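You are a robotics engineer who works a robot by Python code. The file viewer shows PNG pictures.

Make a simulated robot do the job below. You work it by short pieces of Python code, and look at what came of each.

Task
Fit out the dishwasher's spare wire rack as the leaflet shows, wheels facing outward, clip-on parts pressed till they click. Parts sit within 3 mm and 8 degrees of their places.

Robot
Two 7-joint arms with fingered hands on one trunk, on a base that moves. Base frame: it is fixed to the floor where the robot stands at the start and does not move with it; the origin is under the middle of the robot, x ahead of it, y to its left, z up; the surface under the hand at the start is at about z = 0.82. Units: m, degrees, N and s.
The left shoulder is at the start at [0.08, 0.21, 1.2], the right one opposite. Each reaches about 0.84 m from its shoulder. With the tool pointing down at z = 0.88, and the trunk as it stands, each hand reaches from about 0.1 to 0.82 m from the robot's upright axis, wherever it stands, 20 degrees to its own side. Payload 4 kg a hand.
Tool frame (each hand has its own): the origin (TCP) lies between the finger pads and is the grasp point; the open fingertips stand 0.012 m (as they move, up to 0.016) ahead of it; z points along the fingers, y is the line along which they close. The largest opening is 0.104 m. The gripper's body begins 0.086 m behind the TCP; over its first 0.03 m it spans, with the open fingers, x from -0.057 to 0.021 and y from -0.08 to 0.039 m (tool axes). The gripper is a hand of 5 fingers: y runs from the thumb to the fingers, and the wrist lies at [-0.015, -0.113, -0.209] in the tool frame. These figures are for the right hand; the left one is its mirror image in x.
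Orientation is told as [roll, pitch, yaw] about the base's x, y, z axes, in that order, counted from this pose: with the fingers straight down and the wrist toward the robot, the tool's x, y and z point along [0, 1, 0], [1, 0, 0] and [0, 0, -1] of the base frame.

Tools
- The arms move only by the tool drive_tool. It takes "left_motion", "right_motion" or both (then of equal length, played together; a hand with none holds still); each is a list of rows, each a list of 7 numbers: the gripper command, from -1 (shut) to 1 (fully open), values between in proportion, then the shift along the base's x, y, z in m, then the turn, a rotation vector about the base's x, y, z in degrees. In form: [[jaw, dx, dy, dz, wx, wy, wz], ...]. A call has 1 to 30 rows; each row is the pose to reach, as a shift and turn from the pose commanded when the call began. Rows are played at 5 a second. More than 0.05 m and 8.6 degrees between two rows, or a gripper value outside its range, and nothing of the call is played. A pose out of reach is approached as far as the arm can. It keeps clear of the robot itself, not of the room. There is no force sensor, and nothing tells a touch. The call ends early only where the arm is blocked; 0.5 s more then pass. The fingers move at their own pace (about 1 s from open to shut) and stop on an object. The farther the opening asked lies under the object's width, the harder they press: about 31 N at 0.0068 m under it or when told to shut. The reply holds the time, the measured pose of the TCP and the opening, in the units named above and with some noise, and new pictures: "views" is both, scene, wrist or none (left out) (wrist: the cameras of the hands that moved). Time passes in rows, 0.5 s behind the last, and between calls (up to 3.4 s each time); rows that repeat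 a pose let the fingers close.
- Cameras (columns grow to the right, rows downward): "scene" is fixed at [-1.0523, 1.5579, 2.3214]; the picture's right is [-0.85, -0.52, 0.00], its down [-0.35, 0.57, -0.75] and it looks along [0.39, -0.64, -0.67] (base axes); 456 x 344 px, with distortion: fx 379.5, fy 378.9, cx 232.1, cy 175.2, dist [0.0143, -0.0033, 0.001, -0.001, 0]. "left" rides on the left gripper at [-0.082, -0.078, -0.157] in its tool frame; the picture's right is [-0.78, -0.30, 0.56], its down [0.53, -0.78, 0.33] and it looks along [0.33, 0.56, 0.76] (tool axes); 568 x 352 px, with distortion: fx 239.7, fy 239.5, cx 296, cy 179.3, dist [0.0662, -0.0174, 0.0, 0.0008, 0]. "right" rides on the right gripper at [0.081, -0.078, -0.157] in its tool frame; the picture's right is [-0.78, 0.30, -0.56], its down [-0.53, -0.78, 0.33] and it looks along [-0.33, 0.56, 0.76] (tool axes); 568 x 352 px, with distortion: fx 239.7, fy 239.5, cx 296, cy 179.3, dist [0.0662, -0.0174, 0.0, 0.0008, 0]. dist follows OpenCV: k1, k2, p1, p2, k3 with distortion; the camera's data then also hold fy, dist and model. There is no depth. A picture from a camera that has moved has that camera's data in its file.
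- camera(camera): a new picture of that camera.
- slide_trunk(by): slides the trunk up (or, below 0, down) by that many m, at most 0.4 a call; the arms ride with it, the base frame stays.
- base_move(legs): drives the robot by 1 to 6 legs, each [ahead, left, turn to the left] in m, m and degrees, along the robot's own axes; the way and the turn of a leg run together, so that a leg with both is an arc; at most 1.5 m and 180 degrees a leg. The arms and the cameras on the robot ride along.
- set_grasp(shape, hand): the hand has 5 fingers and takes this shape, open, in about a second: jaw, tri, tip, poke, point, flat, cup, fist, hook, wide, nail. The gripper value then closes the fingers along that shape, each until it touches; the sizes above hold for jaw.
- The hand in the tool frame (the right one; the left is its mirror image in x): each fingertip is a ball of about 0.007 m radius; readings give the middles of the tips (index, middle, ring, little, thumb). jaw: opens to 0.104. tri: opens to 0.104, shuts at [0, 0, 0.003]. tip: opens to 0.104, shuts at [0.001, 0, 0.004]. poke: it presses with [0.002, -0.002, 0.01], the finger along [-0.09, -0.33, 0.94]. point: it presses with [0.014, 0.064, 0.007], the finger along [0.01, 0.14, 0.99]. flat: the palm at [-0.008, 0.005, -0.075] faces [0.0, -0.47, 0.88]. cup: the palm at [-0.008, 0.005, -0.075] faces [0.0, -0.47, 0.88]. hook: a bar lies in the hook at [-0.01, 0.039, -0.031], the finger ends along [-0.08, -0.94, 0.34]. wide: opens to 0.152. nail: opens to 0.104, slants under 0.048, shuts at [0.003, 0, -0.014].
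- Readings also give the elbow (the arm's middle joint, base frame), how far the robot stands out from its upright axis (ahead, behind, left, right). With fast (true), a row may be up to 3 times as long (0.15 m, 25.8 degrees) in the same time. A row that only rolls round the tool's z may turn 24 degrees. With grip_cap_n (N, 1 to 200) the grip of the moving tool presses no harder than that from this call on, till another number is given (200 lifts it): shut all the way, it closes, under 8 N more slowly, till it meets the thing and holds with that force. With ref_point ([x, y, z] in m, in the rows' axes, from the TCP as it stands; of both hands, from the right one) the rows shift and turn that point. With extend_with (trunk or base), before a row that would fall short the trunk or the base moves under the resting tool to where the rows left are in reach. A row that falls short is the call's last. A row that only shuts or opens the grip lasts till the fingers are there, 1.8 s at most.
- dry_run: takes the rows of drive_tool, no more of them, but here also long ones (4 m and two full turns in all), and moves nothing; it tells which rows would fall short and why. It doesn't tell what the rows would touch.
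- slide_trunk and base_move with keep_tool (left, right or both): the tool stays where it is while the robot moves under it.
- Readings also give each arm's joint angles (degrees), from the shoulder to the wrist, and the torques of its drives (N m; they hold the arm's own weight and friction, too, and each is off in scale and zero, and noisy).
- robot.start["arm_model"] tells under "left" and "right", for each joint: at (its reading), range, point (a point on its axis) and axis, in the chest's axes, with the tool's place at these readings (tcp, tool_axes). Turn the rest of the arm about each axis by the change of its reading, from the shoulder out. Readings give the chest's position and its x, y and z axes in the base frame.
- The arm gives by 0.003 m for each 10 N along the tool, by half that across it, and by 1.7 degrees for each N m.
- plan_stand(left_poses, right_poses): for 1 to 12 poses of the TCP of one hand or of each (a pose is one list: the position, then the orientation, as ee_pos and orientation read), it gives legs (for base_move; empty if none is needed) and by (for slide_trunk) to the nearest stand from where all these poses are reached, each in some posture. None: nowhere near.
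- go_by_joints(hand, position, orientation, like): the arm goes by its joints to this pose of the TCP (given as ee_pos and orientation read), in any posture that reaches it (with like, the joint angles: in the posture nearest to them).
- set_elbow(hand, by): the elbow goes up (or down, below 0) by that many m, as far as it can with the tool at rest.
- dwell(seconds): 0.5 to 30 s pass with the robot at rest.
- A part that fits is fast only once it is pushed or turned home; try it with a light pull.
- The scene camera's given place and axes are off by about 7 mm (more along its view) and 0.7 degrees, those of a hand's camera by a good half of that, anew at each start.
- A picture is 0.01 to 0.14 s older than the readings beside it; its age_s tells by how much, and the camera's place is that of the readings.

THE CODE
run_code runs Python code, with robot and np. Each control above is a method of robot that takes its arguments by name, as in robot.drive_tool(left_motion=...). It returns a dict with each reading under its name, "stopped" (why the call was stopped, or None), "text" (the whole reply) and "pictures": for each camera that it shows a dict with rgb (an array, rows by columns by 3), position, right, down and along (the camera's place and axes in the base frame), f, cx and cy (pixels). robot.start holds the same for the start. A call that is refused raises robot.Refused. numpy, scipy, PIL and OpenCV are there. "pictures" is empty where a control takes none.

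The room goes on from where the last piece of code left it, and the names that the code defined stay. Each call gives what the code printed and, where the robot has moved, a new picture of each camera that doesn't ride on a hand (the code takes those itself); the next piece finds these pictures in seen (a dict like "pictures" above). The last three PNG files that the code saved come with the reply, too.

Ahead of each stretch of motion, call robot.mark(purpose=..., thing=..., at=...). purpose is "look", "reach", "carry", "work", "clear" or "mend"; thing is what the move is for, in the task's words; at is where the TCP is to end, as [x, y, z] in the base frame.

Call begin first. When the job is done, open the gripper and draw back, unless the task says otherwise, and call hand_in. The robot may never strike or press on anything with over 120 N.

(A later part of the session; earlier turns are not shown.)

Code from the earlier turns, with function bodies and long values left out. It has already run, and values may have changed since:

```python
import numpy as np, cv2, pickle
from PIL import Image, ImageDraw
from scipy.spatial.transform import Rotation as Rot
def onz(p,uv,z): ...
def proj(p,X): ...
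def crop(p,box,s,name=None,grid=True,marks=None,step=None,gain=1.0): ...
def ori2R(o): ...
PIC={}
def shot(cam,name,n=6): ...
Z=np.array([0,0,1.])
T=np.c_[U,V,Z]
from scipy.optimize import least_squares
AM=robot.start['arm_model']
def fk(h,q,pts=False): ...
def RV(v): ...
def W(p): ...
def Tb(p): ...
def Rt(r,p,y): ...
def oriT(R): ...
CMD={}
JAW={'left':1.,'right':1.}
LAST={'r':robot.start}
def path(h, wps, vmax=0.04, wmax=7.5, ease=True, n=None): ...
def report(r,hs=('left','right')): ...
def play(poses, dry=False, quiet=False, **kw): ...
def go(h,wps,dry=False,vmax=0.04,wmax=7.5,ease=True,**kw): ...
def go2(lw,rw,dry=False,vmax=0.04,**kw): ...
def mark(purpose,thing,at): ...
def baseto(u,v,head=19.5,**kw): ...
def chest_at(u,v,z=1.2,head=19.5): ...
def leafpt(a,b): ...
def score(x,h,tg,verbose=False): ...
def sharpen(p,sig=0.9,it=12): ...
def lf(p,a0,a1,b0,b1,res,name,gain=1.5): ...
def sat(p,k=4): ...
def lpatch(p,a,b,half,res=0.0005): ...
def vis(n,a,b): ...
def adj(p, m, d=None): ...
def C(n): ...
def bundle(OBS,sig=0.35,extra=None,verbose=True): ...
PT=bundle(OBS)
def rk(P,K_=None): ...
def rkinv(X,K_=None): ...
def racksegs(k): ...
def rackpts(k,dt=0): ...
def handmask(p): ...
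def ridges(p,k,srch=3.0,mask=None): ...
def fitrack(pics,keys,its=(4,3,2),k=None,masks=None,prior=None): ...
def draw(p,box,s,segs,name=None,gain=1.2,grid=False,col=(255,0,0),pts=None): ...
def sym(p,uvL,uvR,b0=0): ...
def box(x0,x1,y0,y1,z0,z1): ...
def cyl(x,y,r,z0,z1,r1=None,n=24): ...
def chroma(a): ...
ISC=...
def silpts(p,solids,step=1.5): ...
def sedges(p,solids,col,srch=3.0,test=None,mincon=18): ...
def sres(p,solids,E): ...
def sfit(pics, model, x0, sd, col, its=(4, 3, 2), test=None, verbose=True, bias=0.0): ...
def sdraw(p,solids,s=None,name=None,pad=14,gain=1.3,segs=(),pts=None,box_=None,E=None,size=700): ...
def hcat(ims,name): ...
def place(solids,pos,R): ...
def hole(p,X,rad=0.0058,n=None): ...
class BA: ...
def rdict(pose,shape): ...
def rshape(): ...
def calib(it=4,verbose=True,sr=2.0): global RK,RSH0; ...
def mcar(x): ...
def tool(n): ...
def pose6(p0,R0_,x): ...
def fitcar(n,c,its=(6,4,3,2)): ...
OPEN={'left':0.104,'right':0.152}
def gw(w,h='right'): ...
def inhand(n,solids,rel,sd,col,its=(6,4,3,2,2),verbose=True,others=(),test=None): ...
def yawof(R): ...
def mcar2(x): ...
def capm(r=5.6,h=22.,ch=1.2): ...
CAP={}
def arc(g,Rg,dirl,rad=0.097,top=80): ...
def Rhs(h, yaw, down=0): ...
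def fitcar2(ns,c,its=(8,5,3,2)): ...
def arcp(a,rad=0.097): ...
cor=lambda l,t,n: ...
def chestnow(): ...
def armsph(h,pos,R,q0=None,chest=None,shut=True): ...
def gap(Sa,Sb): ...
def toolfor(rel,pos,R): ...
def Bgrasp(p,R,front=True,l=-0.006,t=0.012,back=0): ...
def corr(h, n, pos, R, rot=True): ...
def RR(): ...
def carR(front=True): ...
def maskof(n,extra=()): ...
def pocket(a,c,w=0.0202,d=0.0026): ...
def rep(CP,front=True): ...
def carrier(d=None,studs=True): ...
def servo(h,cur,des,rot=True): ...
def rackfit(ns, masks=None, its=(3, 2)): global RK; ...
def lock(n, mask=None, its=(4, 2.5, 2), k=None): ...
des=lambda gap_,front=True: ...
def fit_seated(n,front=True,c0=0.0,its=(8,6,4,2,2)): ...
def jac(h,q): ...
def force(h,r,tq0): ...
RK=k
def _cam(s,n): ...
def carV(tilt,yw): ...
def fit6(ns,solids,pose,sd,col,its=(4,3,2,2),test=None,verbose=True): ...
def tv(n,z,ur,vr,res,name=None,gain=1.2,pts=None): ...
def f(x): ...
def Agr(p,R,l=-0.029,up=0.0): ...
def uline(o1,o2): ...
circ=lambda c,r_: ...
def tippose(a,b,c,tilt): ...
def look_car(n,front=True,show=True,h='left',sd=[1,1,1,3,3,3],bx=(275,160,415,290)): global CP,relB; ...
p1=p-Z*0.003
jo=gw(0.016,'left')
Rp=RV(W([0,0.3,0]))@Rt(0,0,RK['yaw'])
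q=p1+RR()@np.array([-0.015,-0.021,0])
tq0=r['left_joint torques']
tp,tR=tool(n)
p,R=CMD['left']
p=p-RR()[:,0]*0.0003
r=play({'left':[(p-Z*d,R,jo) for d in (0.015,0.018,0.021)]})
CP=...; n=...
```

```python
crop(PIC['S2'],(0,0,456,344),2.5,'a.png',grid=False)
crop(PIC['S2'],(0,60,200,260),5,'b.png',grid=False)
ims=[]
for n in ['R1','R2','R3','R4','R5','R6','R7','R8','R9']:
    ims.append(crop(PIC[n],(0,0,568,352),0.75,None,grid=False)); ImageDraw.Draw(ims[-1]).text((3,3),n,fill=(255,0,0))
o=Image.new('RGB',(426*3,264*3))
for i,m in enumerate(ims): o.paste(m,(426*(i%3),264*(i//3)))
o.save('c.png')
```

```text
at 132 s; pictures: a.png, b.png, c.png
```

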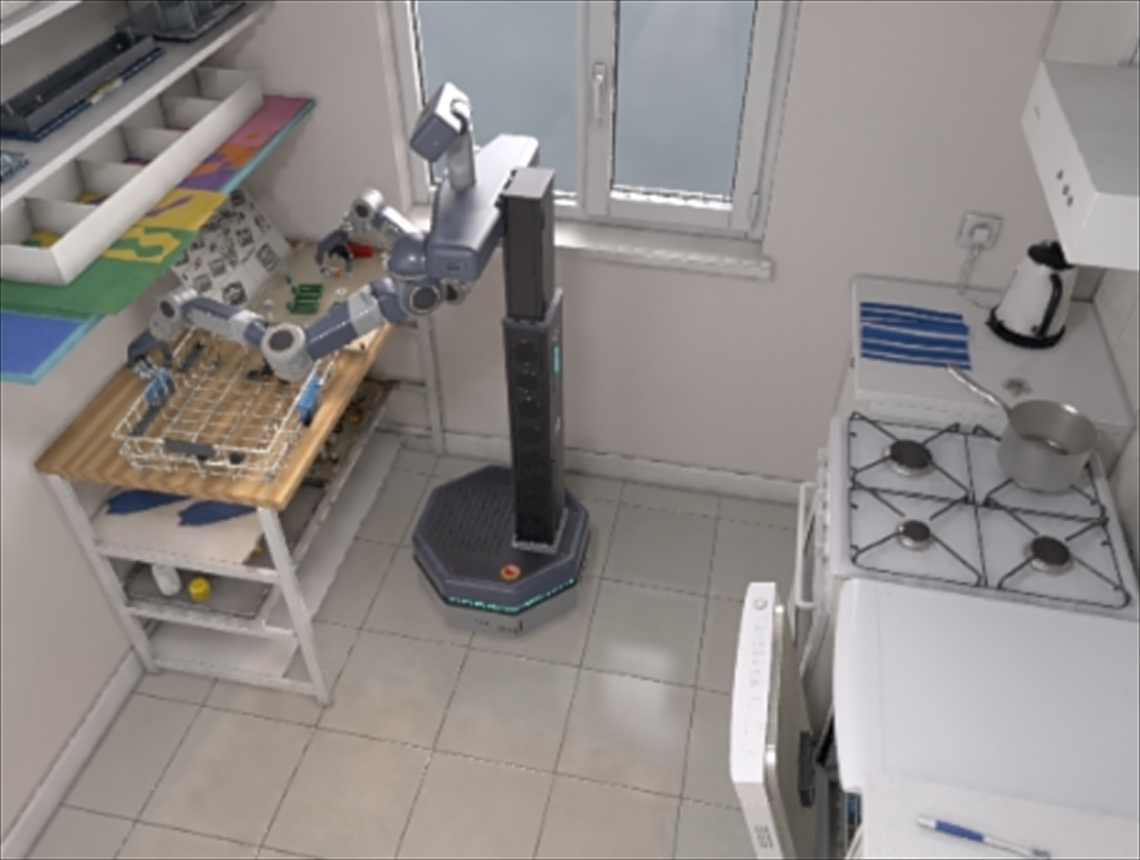

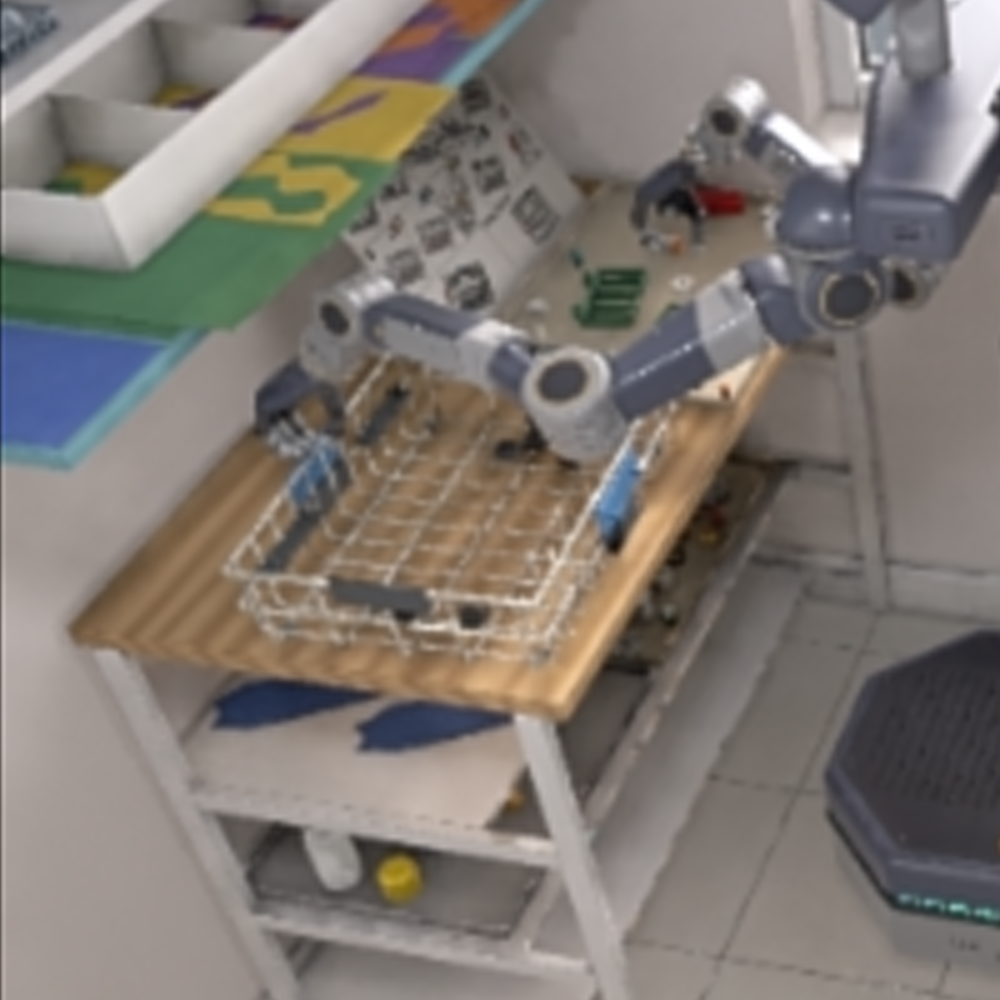

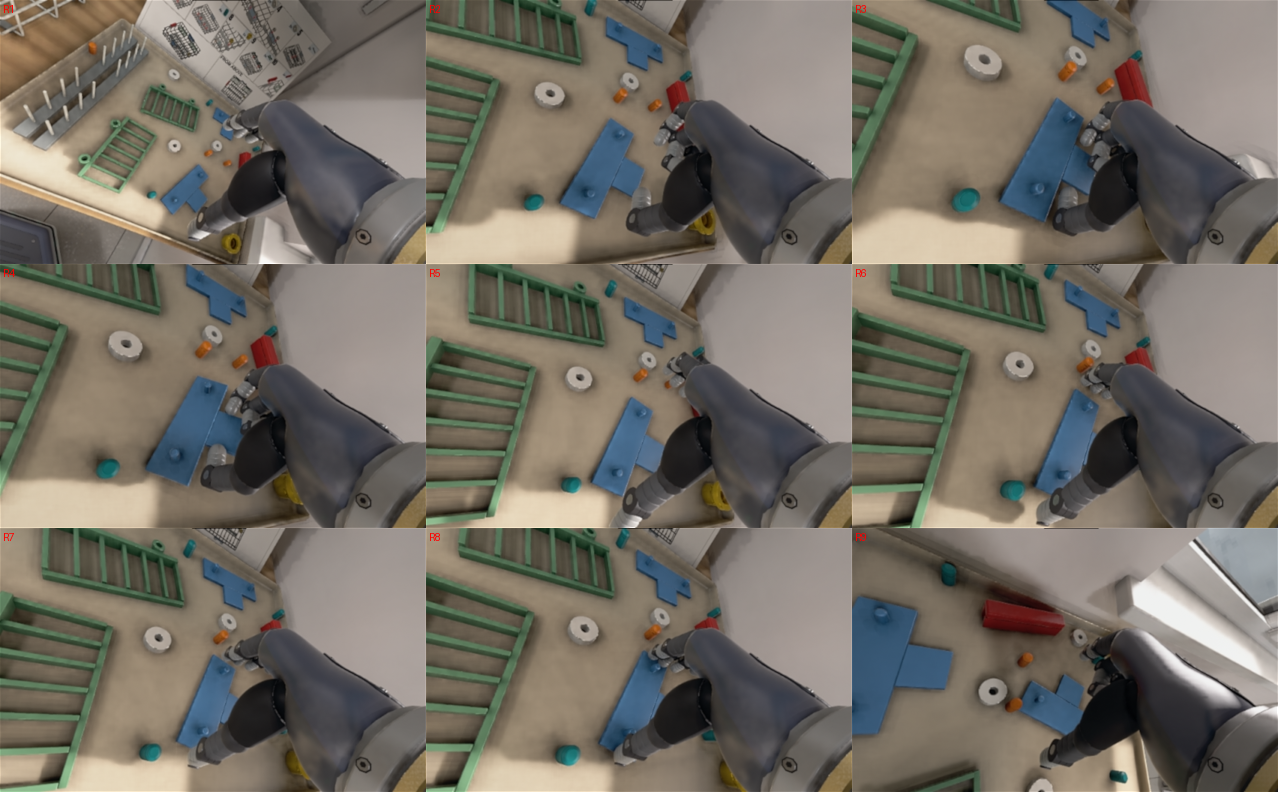

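```python
def wheel(r=14.,h=10.): return [cyl(0,0,r,0,h,n=36)*1e-3]
ns=['R2','R3','R4','R5','R6','R7','R8','R30']
print({k:(Tb(PT[k])*1e3).round(1) for k in ['w1','w2','w3','w4']})
ims=[]
for n in ['R3','R4','R8','R30']:
    p=C(n);q=proj(p,PT['w2']).astype(int)
    ims.append(crop(sharpen(p),(q[0]-32,q[1]-30,q[0]+32,q[1]+34),6,None,grid=False))
hcat(ims,'a.png')
ISC['white']=None
def wm(x): return place(wheel(x[3],x[4]),W([x[0]*1e-3,x[1]*1e-3,(x[2]-x[4])*1e-3]),T)
x=sfit([C(n) for n in ns],wm,[647,-234,833.5,14,10],[3,3,3,2,2],'any')
hcat([sdraw(sharpen(C(n)),wm(x),size=380) for n in ['R3','R4','R8','R30']],'b.png')
```

```text
{'w1': array([ 819.8, -141.9,  836. ]), 'w2': array([ 645.9, -234.2,  834. ]), 'w3': array([ 711.4, -333.6,  834.9]), 'w4': array([ 593.6, -444.6,  834.3])}
n [66, 94, 82, 68, 70, 72, 73, 54] med 0.17 x [ 646.47 -234.35  835.21   13.82    9.55] sd [0.14 0.04 0.21 0.04 0.19]
at 132 s; pictures: a.png, b.png
```

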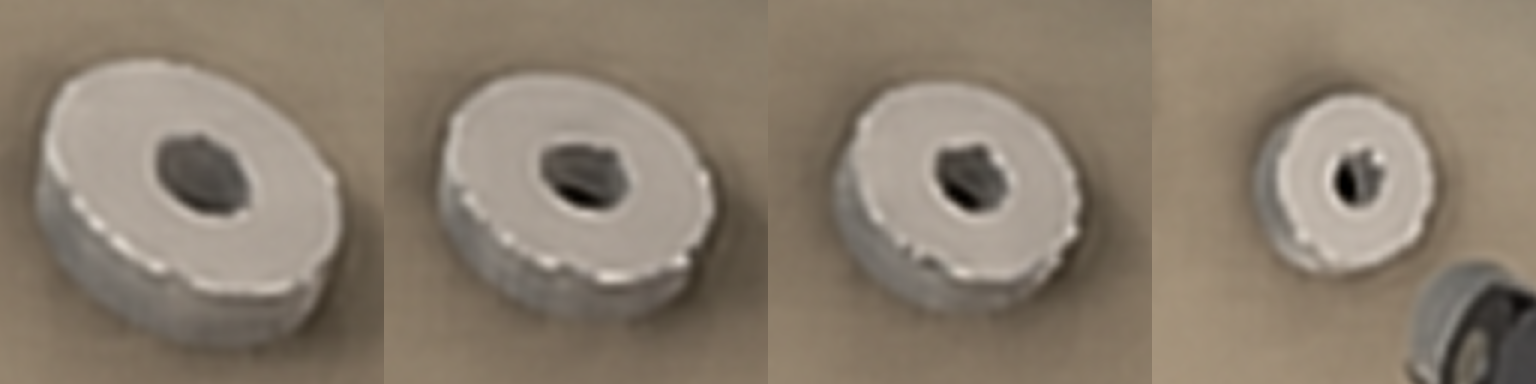

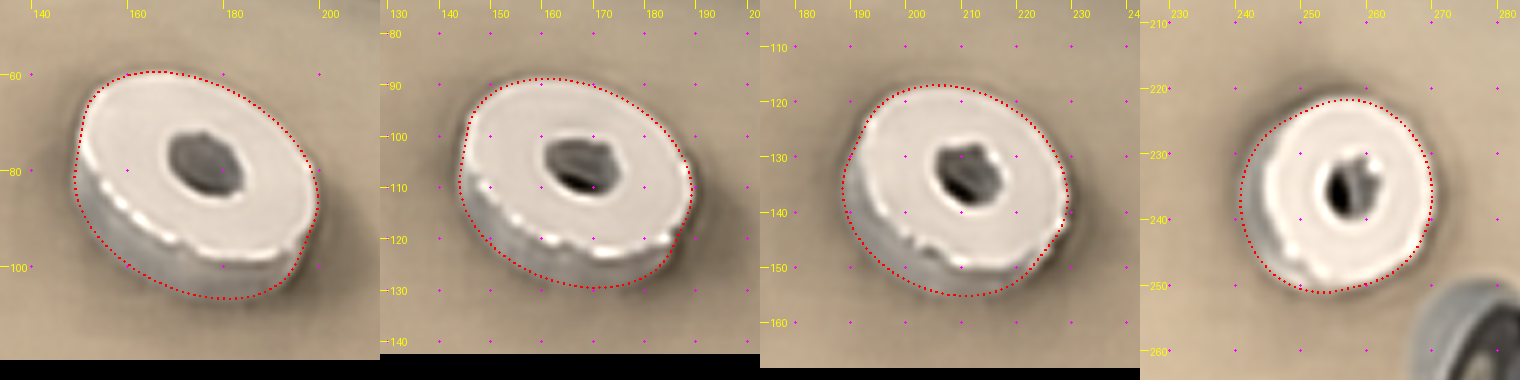

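```python
print(AM['right']['range'],AM['left']['range'])
def Rax(h,yaw,roll):
    # tool z horizontal at yaw; roll 0 = handshake (camera up), roll 90 = palm down (fingers up)
    R=Rhs(h,yaw);s=-1 if h=='right' else 1
    return RV(R[:,2]*roll*s)@R
print((T.T@Rax('right',0,90)).round(2))
def margin(h,q):
    rg=np.array(AM[h]['range']);return np.minimum(q-rg[:,0],rg[:,1]-q).min()
def ikm(h,pos,R,chest,q0=None,w=0.02):
    # prefers the middle of the ranges
    rg=np.array(AM[h]['range']);mid=rg.mean(1);hw=(rg[:,1]-rg[:,0])/2;cp,cR=chest;p=cR.T@(np.array(pos)-cp);Rl=cR.T@R
    def f(q):
        t,r=fk(h,q);return np.r_[(t-p)*1000,np.degrees(Rot.from_matrix(r@Rl.T).as_rotvec())*3,((q-mid)/hw)**3*2]
    q0=np.clip(np.array(LAST['r'][h+'_joint angles'] if q0 is None else q0,float),rg[:,0]+1,rg[:,1]-1)
    s=least_squares(f,q0,bounds=(rg[:,0],rg[:,1]),max_nfev=40);t,r,P=fk(h,s.x,True)
    return s.x,np.linalg.norm(s.fun[:6]),P@cR.T+cp
pins=[rk([-0.205,b,0.09]) for b in(-0.04,0.04)]
for (u,v,hd,z) in [(0.0,0.2,19.5,1.2),(0.0,0.2,39.5,1.2),(-0.05,0.3,19.5,1.2),(0.0,0.3,19.5,1.1),(0.0,0.2,19.5,1.1),(-0.05,0.2,29.5,1.1),(0.0,0.25,29.5,1.1)]:
    ch=chest_at(u,v,z,hd);print('stand',u,v,hd,z)
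    for roll in(0,30,60,90,120):
        o=[]
        for p in pins:
            q,e,P=ikm('right',p,Rax('right',3.9,roll),ch);o.append((round(e,1),round(margin('right',q)),Tb(P[3]).round(2).tolist()))
        print('  roll',roll,o,q.round())
    for w in['w1','w3']:
        q,e,P=ikm('right',PT[w],Rt(0,0,-30),ch);print('  ',w,round(e,1),round(margin('right',q)))
```

```text
[[-107.0, 107.0], [-66.0, 124.0], [-147.0, 147.0], [2.0, 147.0], [-164.0, 164.0], [-115.0, 115.0], [-172.0, 172.0]] [[-107.0, 107.0], [-66.0, 124.0], [-147.0, 147.0], [2.0, 147.0], [-164.0, 164.0], [-115.0, 115.0], [-172.0, 172.0]]
[[-0.  0.  1.]
 [ 1. -0.  0.]
 [ 0.  1.  0.]]
stand 0.0 0.2 19.5 1.2
  roll 0 [(np.float64(0.0), 23, [0.02, 0.19, 0.98]), (np.float64(46.0), 0, [0.08, 0.15, 0.95])] [  95.  -35. -147.   56. -101.  -86.  172.]
  roll 30 [(np.float64(0.0), 23, [0.04, 0.18, 0.97]), (np.float64(0.1), 8, [0.09, 0.22, 1.01])] [ 99. -50. -93.  23.   2.  94.  11.]
  roll 60 [(np.float64(0.1), 21, [0.14, 0.03, 0.91]), (np.float64(0.1), 16, [0.15, 0.11, 0.94])] [-61.  33. -10.  28.  65.  99. -25.]
  roll 90 [(np.float64(0.0), 37, [0.11, -0.01, 0.9]), (np.float64(0.0), 29, [0.15, 0.05, 0.92])] [-46.  22. -26.  43.  55.  86. -51.]
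  roll 120 [(np.float64(0.0), 62, [0.06, -0.03, 0.9]), (np.float64(0.0), 55, [0.12, 0.0, 0.9])] [-31.  11. -29.  60.  39.  60. -73.]
   w1 45.7 0
   w3 13.5 0
stand 0.0 0.2 39.5 1.2
  roll 0 [(np.float64(0.1), 30, [0.03, 0.17, 0.96]), (np.float64(37.1), 0, [0.12, 0.14, 0.92])] [ 104.  -25. -147.   67.  -98.  -96.  172.]
  roll 30 [(np.float64(0.0), 30, [0.04, 0.15, 0.94]), (np.float64(0.1), 13, [0.07, 0.22, 0.98])] [ 94. -42. -92.  47.  19.  89.   7.]
  roll 60 [(np.float64(0.0), 34, [0.05, 0.1, 0.92]), (np.float64(0.1), 16, [0.07, 0.18, 0.95])] [ 91. -35. -90.  49.   6.  87. -13.]
  roll 90 [(np.float64(0.0), 41, [0.07, 0.03, 0.91]), (np.float64(0.0), 27, [0.18, 0.03, 0.9])] [-15.   8. -39.  59.  54.  88. -58.]
  roll 120 [(np.float64(0.0), 50, [0.05, -0.01, 0.92]), (np.float64(0.0), 56, [0.1, 0.01, 0.9])] [ 15.  -6. -50.  74.  27.  59. -71.]
   w1 3.3 0
   w3 0.0 20
stand -0.05 0.3 19.5 1.2
  roll 0 [(np.float64(0.0), 26, [-0.02, 0.25, 0.95]), (np.float64(0.2), 19, [-0.0, 0.3, 0.99])] [ 88. -46. -93.  56.  30.  65.  23.]
  roll 30 [(np.float64(0.0), 34, [0.06, 0.12, 0.9]), (np.float64(0.0), 14, [0.02, 0.28, 0.97])] [ 93. -41. -94.  48.  11.  74.  13.]
  roll 60 [(np.float64(0.0), 38, [0.05, 0.09, 0.9]), (np.float64(0.0), 29, [0.09, 0.14, 0.91])] [-43.  19. -12.  47.  57.  86. -22.]
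  roll 90 [(np.float64(0.0), 50, [0.02, 0.08, 0.9]), (np.float64(0.0), 42, [0.07, 0.1, 0.9])] [-26.  11. -22.  55.  38.  73. -39.]
  roll 120 [(np.float64(0.0), 64, [-0.0, 0.08, 0.9]), (np.float64(0.0), 63, [0.03, 0.08, 0.9])] [-16.   4. -19.  67.  12.  52. -48.]
   w1 99.9 0
   w3 83.4 0
stand 0.0 0.3 19.5 1.1
  roll 0 [(np.float64(0.0), 3, [0.02, 0.19, 0.82]), (np.float64(0.1), 4, [0.13, 0.17, 0.82])] [-59.  22.  -5.  79. -89. -97. 168.]
  roll 30 [(np.float64(0.0), 19, [0.1, 0.08, 0.8]), (np.float64(0.0), 20, [0.13, 0.14, 0.81])] [ -48.   17.  -17.   76. -102.  -93.  152.]
  roll 60 [(np.float64(0.0), 51, [0.03, 0.09, 0.8]), (np.float64(0.0), 30, [0.13, 0.09, 0.8])] [ -15.   13.  -51.   78. -112.  -85.  134.]
  roll 90 [(np.float64(0.0), 53, [-0.01, 0.1, 0.81]), (np.float64(0.0), 51, [0.01, 0.14, 0.81])] [ 51. -15. -84.  85.  16.  52. -39.]
  roll 120 [(np.float64(0.0), 46, [-0.01, 0.06, 0.81]), (np.float64(0.0), 52, [0.02, 0.08, 0.81])] [  2.  -8. -37.  95.  11.  34. -54.]
   w1 46.3 0
   w3 36.4 0
stand 0.0 0.2 19.5 1.1
  roll 0 [(np.float64(0.0), 2, [0.13, 0.09, 0.82]), (np.float64(9.1), 0, [0.14, 0.15, 0.85])] [ -68.   39.    0.   57.  -90. -100.  172.]
  roll 30 [(np.float64(0.1), 19, [0.13, 0.06, 0.81]), (np.float64(0.0), 15, [0.14, 0.13, 0.84])] [ -65.   35.   -3.   51. -105.  -98.  157.]
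  roll 60 [(np.float64(0.0), 30, [0.14, 0.01, 0.81]), (np.float64(0.0), 24, [0.16, 0.08, 0.83])] [ -50.   27.  -24.   57. -111.  -91.  134.]
  roll 90 [(np.float64(0.0), 43, [0.0, 0.08, 0.82]), (np.float64(0.0), 36, [0.19, 0.01, 0.82])] [ -21.   24.  -59.   68. -110.  -79.  109.]
  roll 120 [(np.float64(0.0), 55, [0.04, -0.02, 0.8]), (np.float64(0.1), 46, [0.15, -0.03, 0.81])] [   0.   16.  -68.   82. -118.  -52.   86.]
   w1 31.3 0
   w3 1.0 0
stand -0.05 0.2 29.5 1.1
  roll 0 [(np.float64(0.0), 3, [0.09, 0.11, 0.82]), (np.float64(6.9), 0, [0.13, 0.16, 0.85])] [-56.  37.   0.  59. -90. -98. 172.]
  roll 30 [(np.float64(0.0), 18, [0.11, 0.07, 0.81]), (np.float64(0.0), 15, [0.13, 0.14, 0.84])] [ -54.   33.   -0.   54. -107.  -94.  157.]
  roll 60 [(np.float64(0.0), 24, [-0.0, 0.15, 0.85]), (np.float64(0.0), 26, [0.15, 0.08, 0.82])] [ -36.   26.  -25.   59. -111.  -89.  135.]
  roll 90 [(np.float64(0.0), 57, [0.07, -0.0, 0.8]), (np.float64(0.0), 49, [0.11, 0.05, 0.81])] [-38.  15. -11.  70.  48.  66. -62.]
  roll 120 [(np.float64(0.0), 55, [0.03, -0.01, 0.8]), (np.float64(0.0), 64, [0.08, 0.01, 0.8])] [-21.   8. -22.  83.  40.  41. -81.]
   w1 43.0 0
   w3 14.6 0
stand 0.0 0.25 29.5 1.1
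  roll 0 [(np.float64(0.0), 2, [0.04, 0.16, 0.83]), (np.float64(0.1), 3, [0.14, 0.16, 0.82])] [ -63.   25.    6.   75.  -94. -100.  169.]
  roll 30 [(np.float64(0.0), 14, [0.05, 0.11, 0.81]), (np.float64(0.0), 15, [0.17, 0.12, 0.81])] [ -45.   20.  -17.   72. -102. -100.  150.]
  roll 60 [(np.float64(0.0), 44, [0.01, 0.12, 0.82]), (np.float64(0.0), 25, [0.16, 0.08, 0.8])] [ -25.   13.  -37.   75. -113.  -90.  130.]
  roll 90 [(np.float64(0.0), 50, [0.01, 0.06, 0.82]), (np.float64(0.0), 42, [0.15, 0.02, 0.8])] [  26.    9.  -85.   84. -122.  -73.  111.]
  roll 120 [(np.float64(0.0), 44, [0.01, 0.02, 0.82]), (np.float64(0.0), 52, [0.03, 0.06, 0.81])] [ 26. -13. -55.  95.  11.  36. -61.]
   w1 16.3 0
   w3 3.7 0
at 132 s; pictures: none, as the robot has not moved
```

```python
r=LAST['r'];print([k for k in r.keys()])
tq0=r['right_joint torques']
pw=W([0.6455,-0.2345,0.8365])
mark('reach','wheel',pw)
pl=CMD['left'][0]
lw=[(pl+Z*0.035,CMD['left'][1],gw(0.022,'left')),(W([0.79,0.26,0.99]),Rt(0,0,4),gw(0.03,'left')),(W([0.664,0.165,1.0]),Rt(0,0,4),gw(0.04,'left'))]
rw=[(pw+Z*0.012,Rt(0,0,0),gw(0.042)),(pw,Rt(0,0,0),gw(0.042))]
go2(lw,rw,dry=True)
r=go2(lw,rw)
print(force('right',r,tq0))
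shot('right','R31');shot('left','L47')
crop(sharpen(PIC['R31']),(200,130,380,290),5,'a.png')
crop(PIC['L47'],(0,0,568,352),2,'b.png',grid=False)
print({k:v for k,v in r.items() if 'tip' in k})
```

```text
['stopped', 'text', 'time_s', 'left_ee_pos', 'left_orientation', 'left_grip_width', 'left_shape', 'left_fingertips', 'left_joint angles', 'left_joint torques', 'left_elbow', 'right_ee_pos', 'right_orientation', 'right_grip_width', 'right_shape', 'right_fingertips', 'right_joint angles', 'right_joint torques', 'right_elbow', "left joints allow a turn about the tool's z of", 'trunk travel left (down, up)', 'robot x, y, heading', 'stands out', 'chest position', 'chest axes', 'pictures']
every row is in reach
left fingertips at the last pose, as now bent (base frame): [[0.585, 0.377, 0.998], [0.577, 0.392, 1.0], [0.572, 0.409, 1.002], [0.569, 0.423, 1.014], [0.555, 0.371, 0.999]]
right fingertips at the last pose, as now bent (base frame): [[0.71, 0.012, 0.833], [0.716, -0.004, 0.833], [0.688, -0.031, 0.892], [0.691, -0.042, 0.899], [0.659, -0.015, 0.834]]
t 134.6 stopped None base [0.1409, 0.0499, 19.9] chest [0.1393, 0.0529, 1.1989]
  left uvz [0.6615 0.166  1.0007] ori [ 0.1 -0.1  4. ] err [-2.5  1.   0.7] [ 0.1 -0.1  0. ] w 0.0394 elb [0.42  0.434 1.143] 
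    q [45.1, 79.7, -79.4, 107.7, 49.8, -85.9, 61.8] tq [-1.92, 12.89, 4.95, -0.63, -0.84, 0.26, 0.01]
  right uvz [ 0.6453 -0.2324  0.8382] ori [0.2 0.1 0.1] err [-0.2  2.1  1.7] [0.2 0.1 0.1] w 0.0423 elb [ 0.266 -0.228  0.901] 
    q [17.6, 12.3, -10.8, 103.3, 6.2, -78.4, -5.2] tq [0.45, 8.18, -0.73, 4.02, -0.09, 0.44, 0.2]
[ 1.7 -0.2 -0.3]
{'left_fingertips': [[-0.0065, 0.0271, 0.0039], [0.011, 0.0269, 0.0039], [0.0279, 0.0267, -0.0004], [0.0417, 0.0295, -0.0118], [0.0, -0.0285, 0.0024]], 'right_fingertips': [[0.0079, 0.0287, 0.0039], [-0.0082, 0.0274, 0.0043], [-0.0254, -0.0066, -0.0558], [-0.0356, -0.0085, -0.0627], [-0.0006, -0.0289, 0.0037]]}
at 135 s; pictures: scene, a.png, b.png
```

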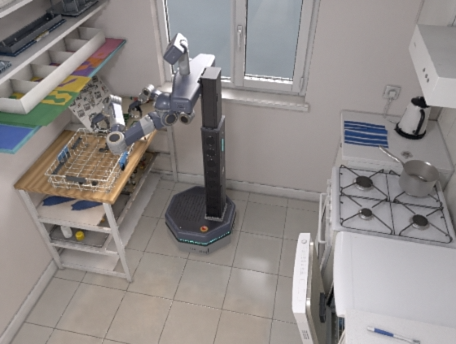

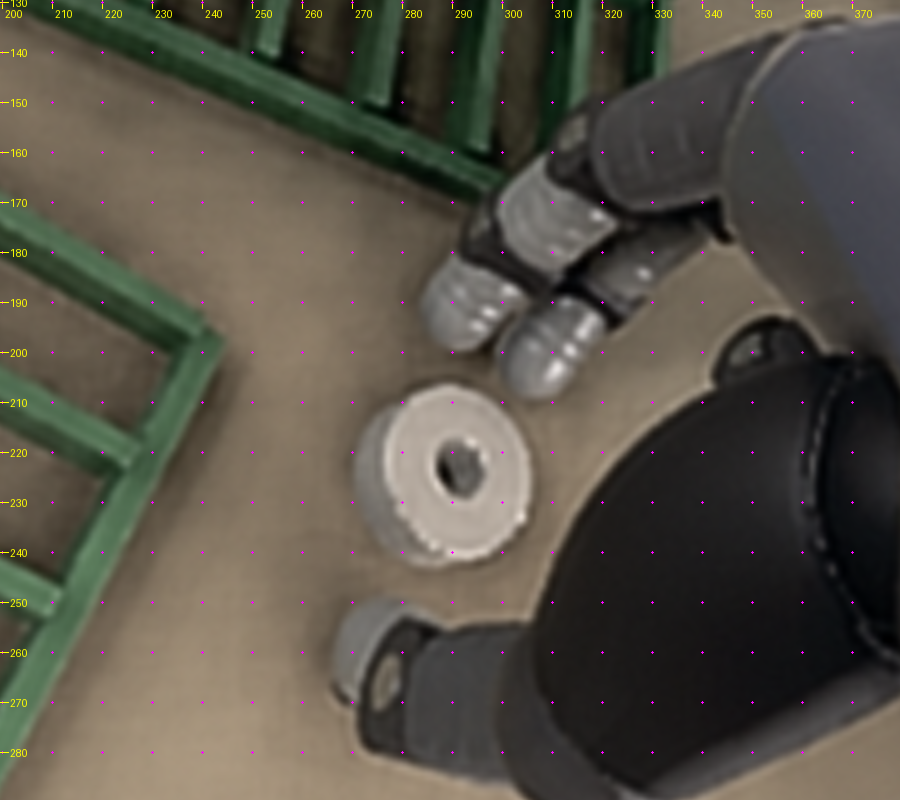

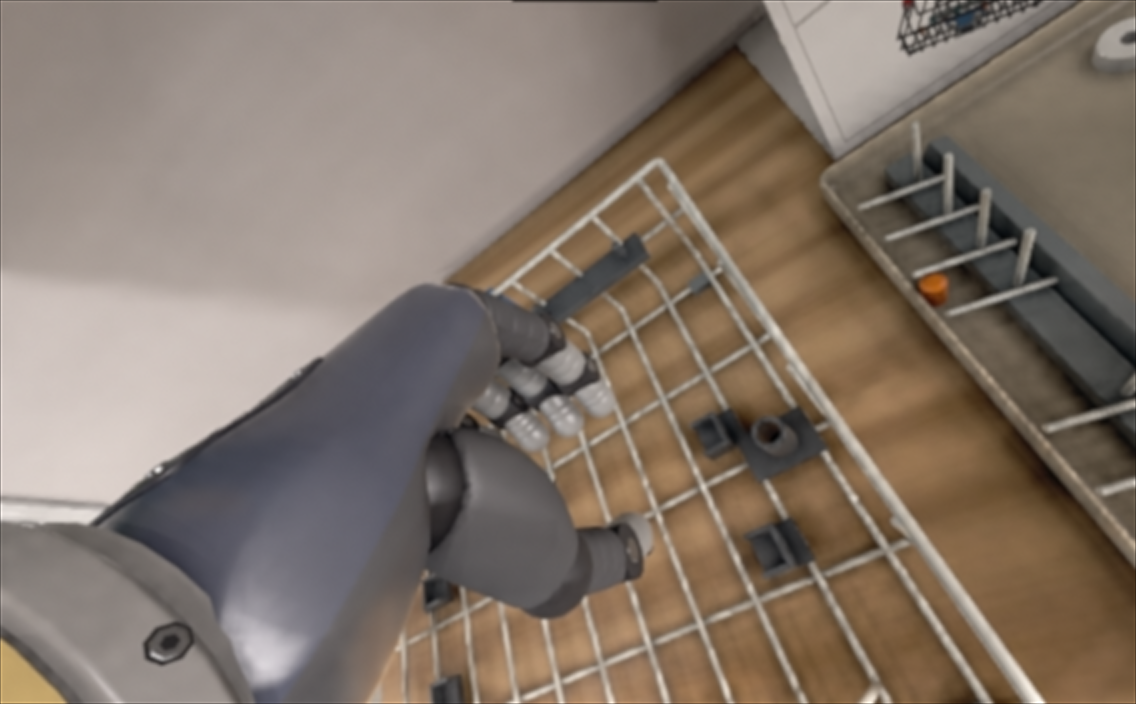

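```python
WH=wheel(13.85,10.)   # origin: bottom face centre, z up
def wheelc(r=13.85,h=10.): return [cyl(0,0,r,-h/2,h/2,n=36)*1e-3]
WC=wheelc()
tp,tR=tool('R31');print(Tb(tp),oriT(tR))
pz=fit6(['R31'],WC,(W([0.6465,-0.2343,0.8298]),T),[3,3,1,0.01,0.01,0.01],'any')
print(Tb(pz[0]),(tR.T@(pz[0]-tp)*1e3).round(1))
h=hole(C('R31'),pz[0]+Z*0.005);print(h,Tb(onz(C('R31'),h,0.8345)))
sdraw(sharpen(C('R31')),place(WC,*pz),name='a.png',pad=30,pts=tp+np.array(LAST['r']['right_fingertips'])@tR.T)
```

```text
[ 0.64589819 -0.23211318  0.83662562] [ 0.3  0.1 -0. ]
n [71] med 0.14 x [ 0.53  0.18 -0.49 -0.    0.    0.  ] sd [0.31 0.31 0.6  0.01 0.01 0.01]
[ 0.64703075 -0.23412454  0.82930682] [-2.   1.1  7.3]
(np.float64(291.36214305739605), np.float64(223.5164977472129)) [ 0.64669648 -0.23367004  0.8345    ]
at 135 s; pictures: a.png
```

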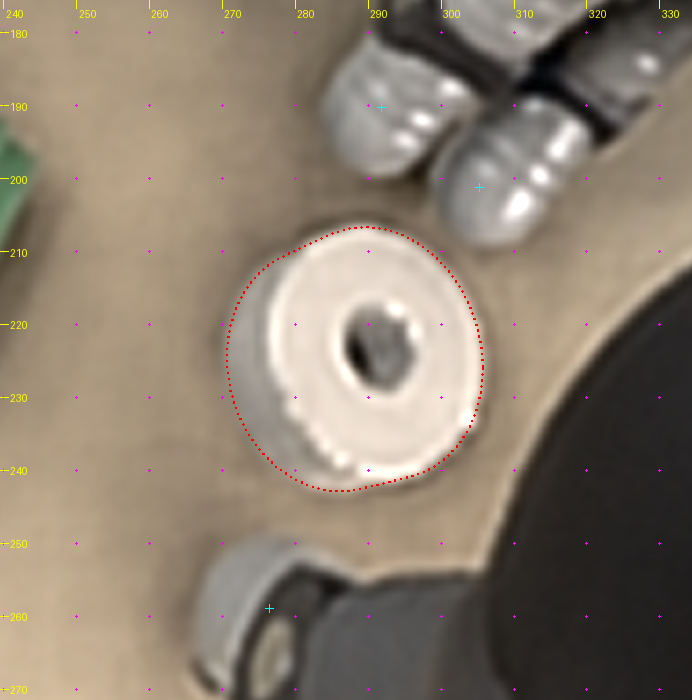

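```python
p=CMD['right'][0]+W([0.0003,-0.0018,-0.0015]);R=CMD['right'][1]
mark('reach','wheel',p)
r=play({'right':[(p,R,gw(0.036)),(p,R,gw(0.015)),(p,R,gw(0.015)),(p,R,gw(0.015))]},grip_cap_n=12)
print(force('right',r,tq0),r['right_fingertips'])
shot('right','R32')
rel=inhand('R32',WC,(np.array([0,0.001,0.006]),np.diag([1,-1,-1.])),[2,2,1.5,3,3,0.01],'any',its=(3,2,2))
print((rel[0]*1e3).round(1),rel[1][:,2].round(3))
tp,tR=tool('R32');print(Tb(tp))
sdraw(sharpen(C('R32')),place(WC,*LAST['pose']),name='a.png',pad=30,pts=tp+np.array(LAST['r']['right_fingertips'])@tR.T)
```

```text
t 136.3 stopped None base [0.1409, 0.0499, 19.9] chest [0.1393, 0.0529, 1.1989]
  right uvz [ 0.646  -0.2359  0.8362] ori [0.2 0.1 0.1] err [0.2 0.4 1.2] [0.2 0.1 0.1] w 0.0226 elb [ 0.266 -0.228  0.901] 
    q [17.8, 12.2, -10.7, 103.0, 6.4, -78.1, -5.6] tq [0.69, 8.71, -0.5, 3.89, -0.05, 0.49, 0.17]
[ 1.2  0.  -0.3] [[0.0091, 0.0177, 0.0039], [-0.0093, 0.0164, 0.0042], [-0.0253, -0.0057, -0.0623], [-0.0357, -0.0066, -0.0674], [0.0003, -0.0181, 0.0024]]
n [65] med 0.19 x [ 0.13  0.82  0.65 -0.11 -0.76 -0.  ] sd [0.39 0.41 0.82 1.99 1.69 0.01]
[0.1 0.2 5.4] [-0.013 -0.002 -1.   ]
[ 0.64566693 -0.23371643  0.83532358]
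at 136 s; pictures: scene, a.png
```

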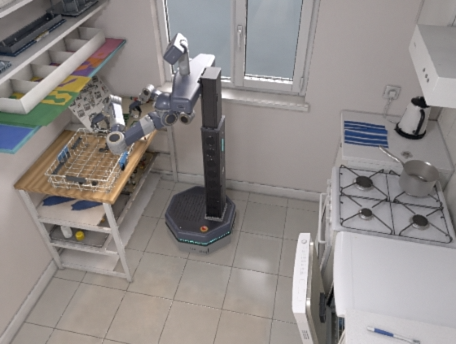

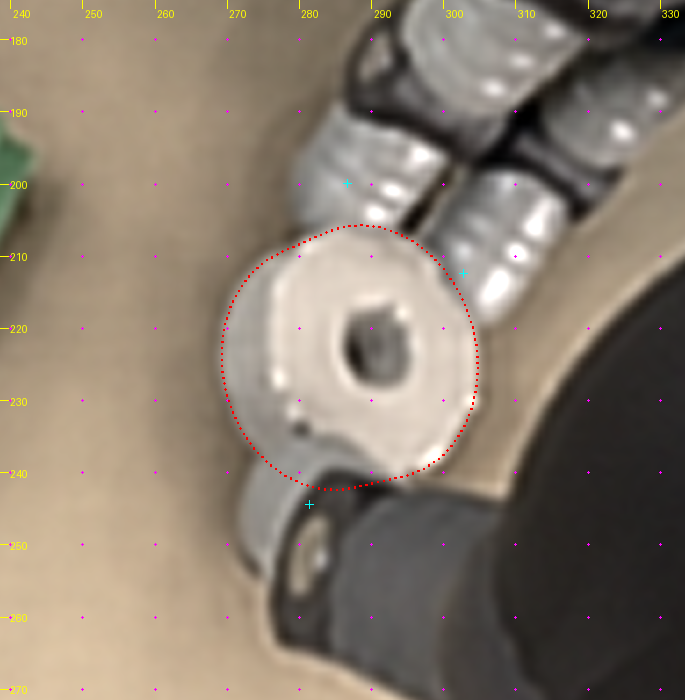

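```python
PRE=rk([-0.245,0.04,0.09]);mark('carry','wheel',PRE)
p,R=CMD['right'];j=JAW['right']
r=play({'right':[(p+Z*d,R,j) for d in(0.008,0.022,0.045,0.06)]})
shot('right','R33')
rel=inhand('R33',WC,rel,[1.5,1.5,1,3,3,0.01],'any',its=(3,2,2))
print((rel[0]*1e3).round(1),rel[1][:,2].round(3),r['right_fingertips'])
sdraw(sharpen(C('R33')),place(WC,*LAST['pose']),name='a.png',pad=30)
# plan
B1=(-0.02,0.27)
off=W([0.149-B1[0],0-B1[1],0])
rc=PRE+off+Z*0.11;Rh=Rax('right',3.9,90)
print(Tb(rc))
rw=[(W([0.64,-0.17,0.96]),Rt(0,-30,1),j),(rc,Rh,j)]
go('right',rw,dry=True)
q=None
for pp,RR_,jj in path('right',rw):
    q,e,P,S=armsph('right',pp,RR_,q);ql,el,Pl,Sl=armsph('left',*CMD['left'])
    Su=S[:,:3]@T;m=Su[:,0]+S[:,3]>0.466
    print(Tb(pp).round(3),round(e,1),q.round(),gap(S,Sl),'low over table',(Su[m,2]-S[m,3]).min().round(3))
```

```text
t 137.5 stopped None base [0.1409, 0.0499, 19.9] chest [0.1394, 0.053, 1.1989]
  right uvz [ 0.6465 -0.234   0.8963] ori [0.2 0.1 0.1] err [0.7 2.3 1.3] [0.2 0.1 0.1] w 0.0226 elb [ 0.301 -0.237  0.912] 
    q [17.1, 19.4, -10.3, 108.3, 7.1, -90.3, -3.5] tq [0.78, 9.99, -0.2, 3.64, 0.05, 0.48, 0.16]
n [62] med 0.14 x [ 0.14 -0.01  0.08  0.02 -0.52 -0.  ] sd [0.34 0.38 0.71 1.97 1.73 0.01]
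[0.3 0.2 5.3] [-0.022 -0.002 -1.   ] [[0.0091, 0.0177, 0.0039], [-0.0085, 0.0165, 0.0041], [-0.0246, -0.0055, -0.0651], [-0.0368, -0.0052, -0.0699], [0.0003, -0.0181, 0.0024]]
[0.60036557 0.05891633 1.0204126 ]
every row is in reach
right fingertips at the last pose, as now bent (base frame): [[0.546, 0.266, 1.038], [0.553, 0.251, 1.038], [0.497, 0.207, 1.016], [0.497, 0.194, 1.015], [0.548, 0.257, 1.003]]
[ 0.645 -0.229  0.903] 0.0 [ 17.  17. -11. 110.   6. -87.  -3.] (np.float64(0.195), 0, 0) low over table 0.89
[ 0.644 -0.213  0.918] 0.0 [ 15.  13. -12. 116.   5. -81.  -2.] (np.float64(0.184), 0, 0) low over table 0.904
[ 0.642 -0.198  0.933] 0.0 [ 14.   8. -13. 120.   2. -73.  -0.] (np.float64(0.175), 0, 0) low over table 0.918
[ 0.641 -0.183  0.948] 0.0 [ 13.   3. -14. 123.  -1. -65.   2.] (np.float64(0.169), 0, 0) low over table 0.932
[ 0.639 -0.166  0.961] 0.0 [ 11.  -2. -16. 125.  -6. -55.   5.] (np.float64(0.164), 0, 0) low over table 0.945
[ 0.635 -0.139  0.968] 0.0 [  8.  -8. -21. 126. -16. -44.  12.] (np.float64(0.159), 0, 0) low over table 0.952
[ 0.63  -0.113  0.975] 0.0 [  9. -13. -27. 124. -31. -33.  24.] (np.float64(0.159), 0, 0) low over table 0.958
[ 0.626 -0.086  0.982] 0.0 [ 14. -17. -36. 121. -54. -24.  41.] (np.float64(0.149), 5, 0) low over table 0.965
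[ 0.621 -0.06   0.989] 0.0 [  9. -18. -37. 116. -87. -23.  73.] (np.float64(0.126), 5, 0) low over table 0.965
[ 0.616 -0.034  0.996] 0.0 [  -0.  -15.  -35.  111. -109.  -31.   95.] (np.float64(0.105), 5, 0) low over table 0.952
[ 0.612 -0.007  1.003] 0.0 [  -5.  -11.  -36.  105. -121.  -39.  106.] (np.float64(0.087), 5, 0) low over table 0.939
[0.607 0.019 1.01 ] 0.0 [  -8.   -7.  -39.   98. -128.  -48.  112.] (np.float64(0.075), 5, 0) low over table 0.926
[0.603 0.046 1.017] 0.0 [ -11.   -1.  -42.   90. -132.  -58.  116.] (np.float64(0.068), 6, 0) low over table 0.913
[0.6   0.059 1.02 ] 0.0 [ -13.    2.  -43.   86. -133.  -63.  116.] (np.float64(0.064), 6, 0) low over table 0.907
at 138 s; pictures: scene, a.png
```

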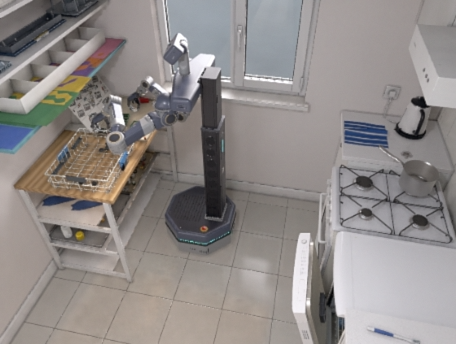

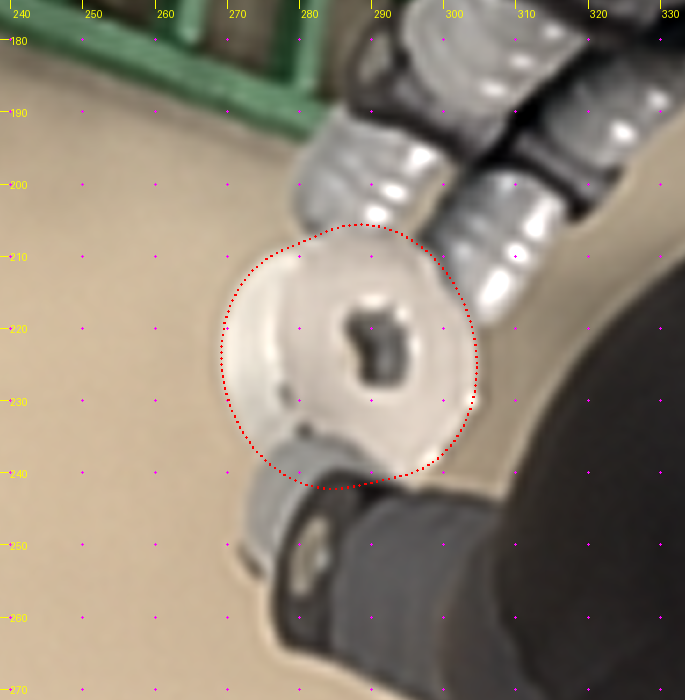

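```python
rw=[(W([0.61,-0.14,0.995]),Rt(0,-40,2),j)]
r=go('right',rw)
r=baseto(B1[0],B1[1])
BR=rk([-0.1765,0.14,0.1155]);RB=RR()@ori2R([0,0,0])
print(Tb(BR))
lw=[(BR+Z*0.045,RB,gw(0.035,'left'))]
rw=[(W([0.425,0.24,0.965]),Rt(0,-70,3),j),(PRE,Rh,j)]
go2(lw,rw,dry=True)
q=ql=None;n=len(path('right',rw))
for (pp,RR_,jj),(pl,Rl,_) in zip(path('right',rw),path('left',lw,n=n)):
    q,e,P,S=armsph('right',pp,RR_,q);ql,el,Pl,Sl=armsph('left',pl,Rl,ql)
    print(Tb(pp).round(3),round(e,1),q.round(),gap(S,Sl),round(el,1),ql.round())
```

```text
t 139.5 stopped None base [0.1409, 0.0499, 19.9] chest [0.1388, 0.053, 1.1989]
  right uvz [ 0.6107 -0.1398  0.9966] ori [  0.2 -40.    1.9] err [0.7 0.2 1.6] [0.2 0.  0. ] w 0.0226 elb [ 0.149 -0.204  0.908] 
    q [7.2, -11.9, -20.0, 133.0, -15.8, -45.3, 9.9] tq [0.78, 3.61, -0.96, 4.15, -0.16, 0.9, 0.17]
t 142.1 stopped None base [-0.1133, 0.2495, 18.8] chest [-0.1116, 0.2535, 1.1987]
  left uvz [0.4938 0.4336 1.0011] ori [ 0.2 -0.1  3.4] err [ 0.6  0.5 -0.4] [ 0.1  0.1 -0.1] w 0.0394 elb [0.254 0.707 1.141] 
    q [45.1, 79.7, -79.5, 107.6, 49.8, -85.8, 61.8] tq [-2.42, 12.45, 5.19, -0.61, -0.88, 0.32, 0.03]
  right uvz [0.4388 0.1296 0.9951] ori [  0.2 -40.    1.3] err [-0.2 -0.  -0.4] [-0.1  0.   0.1] w 0.023 elb [-0.026  0.069  0.91 ] 
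    q [7.2, -11.9, -20.0, 133.1, -15.8, -45.3, 9.8] tq [0.77, 3.94, -1.41, 3.79, -0.28, 0.84, 0.23]
[0.492935   0.43332636 0.9359126 ]
every row is in reach
left fingertips at the last pose, as now bent (base frame): [[0.349, 0.579, 0.978], [0.342, 0.595, 0.978], [0.336, 0.61, 0.982], [0.332, 0.624, 0.994], [0.296, 0.563, 0.978]]
right fingertips at the last pose, as now bent (base frame): [[0.299, 0.463, 0.928], [0.305, 0.446, 0.928], [0.248, 0.403, 0.907], [0.249, 0.391, 0.905], [0.3, 0.454, 0.893]]
[0.437 0.143 0.992] 0.0 [  7. -16. -24. 131. -24. -37.  16.] (np.float64(0.167), 0, 0) 0.0 [ 45.  79. -80. 107.  50. -85.  62.]
[0.434 0.169 0.985] 0.0 [ 18. -24. -36. 126. -42. -20.  27.] (np.float64(0.156), 5, 0) 0.0 [ 45.  79. -80. 107.  49. -85.  62.]
[0.431 0.195 0.977] 0.0 [  3. -23. -29. 119. -93. -20.  79.] (np.float64(0.14), 5, 0) 0.0 [ 45.  79. -81. 107.  49. -85.  62.]
[0.427 0.222 0.97 ] 0.0 [ -11.  -20.  -24.  111. -117.  -32.  105.] (np.float64(0.128), 5, 0) 0.0 [ 45.  78. -81. 107.  48. -85.  62.]
[0.426 0.25  0.959] 0.0 [ -17.  -16.  -24.  101. -130.  -43.  118.] (np.float64(0.122), 5, 0) 0.0 [ 45.  78. -81. 107.  48. -84.  62.]
[0.428 0.281 0.94 ] 0.0 [ -20.   -9.  -27.   87. -136.  -57.  126.] (np.float64(0.128), 5, 0) 0.0 [ 45.  78. -82. 107.  48. -84.  62.]
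[0.43  0.313 0.92 ] 0.0 [ -24.    0.  -31.   71. -137.  -71.  130.] (np.float64(0.114), 6, 18) 0.0 [ 45.  77. -82. 107.  47. -84.  63.]
[0.431 0.329 0.91 ] 0.0 [ -27.    6.  -33.   61. -136.  -79.  131.] (np.float64(0.105), 7, 19) 0.0 [ 45.  77. -82. 107.  47. -84.  63.]
at 142 s; pictures: scene
```

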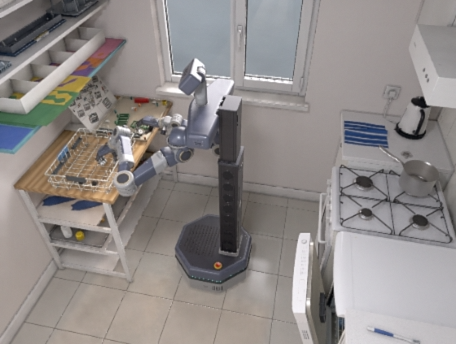

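```python
shot('left','L48')
r=go2(lw,rw)
shot('right','R34');shot('left','L49')
crop(PIC['R34'],(0,0,568,352),2,'a.png',grid=False)
crop(PIC['L49'],(0,0,568,352),2,'b.png',grid=False)
```

```text
t 145.8 stopped None base [-0.1134, 0.2495, 18.8] chest [-0.1114, 0.2534, 1.199]
  left uvz [0.4952 0.4337 0.9805] ori [ 0.1 -0.2  3.8] err [ 2.2  0.4 -0.4] [ 0.1 -0.2 -0.1] w 0.0361 elb [0.25  0.706 1.128] 
    q [45.6, 77.1, -82.2, 107.8, 46.6, -84.3, 62.8] tq [-1.98, 12.86, 5.08, 0.0, -0.85, 0.21, 0.05]
  right uvz [0.4327 0.3284 0.9102] ori [-53.3 -89.8  57.4] err [ 1.4 -0.5 -0.2] [-0.2  0.1  0.2] w 0.0225 elb [0.062 0.061 0.898] 
    q [-37.6, 4.6, -19.5, 62.5, -138.2, -77.5, 131.9] tq [0.87, 7.96, -1.09, 3.98, -0.93, -0.72, 0.19]
at 146 s; pictures: scene, a.png, b.png
```

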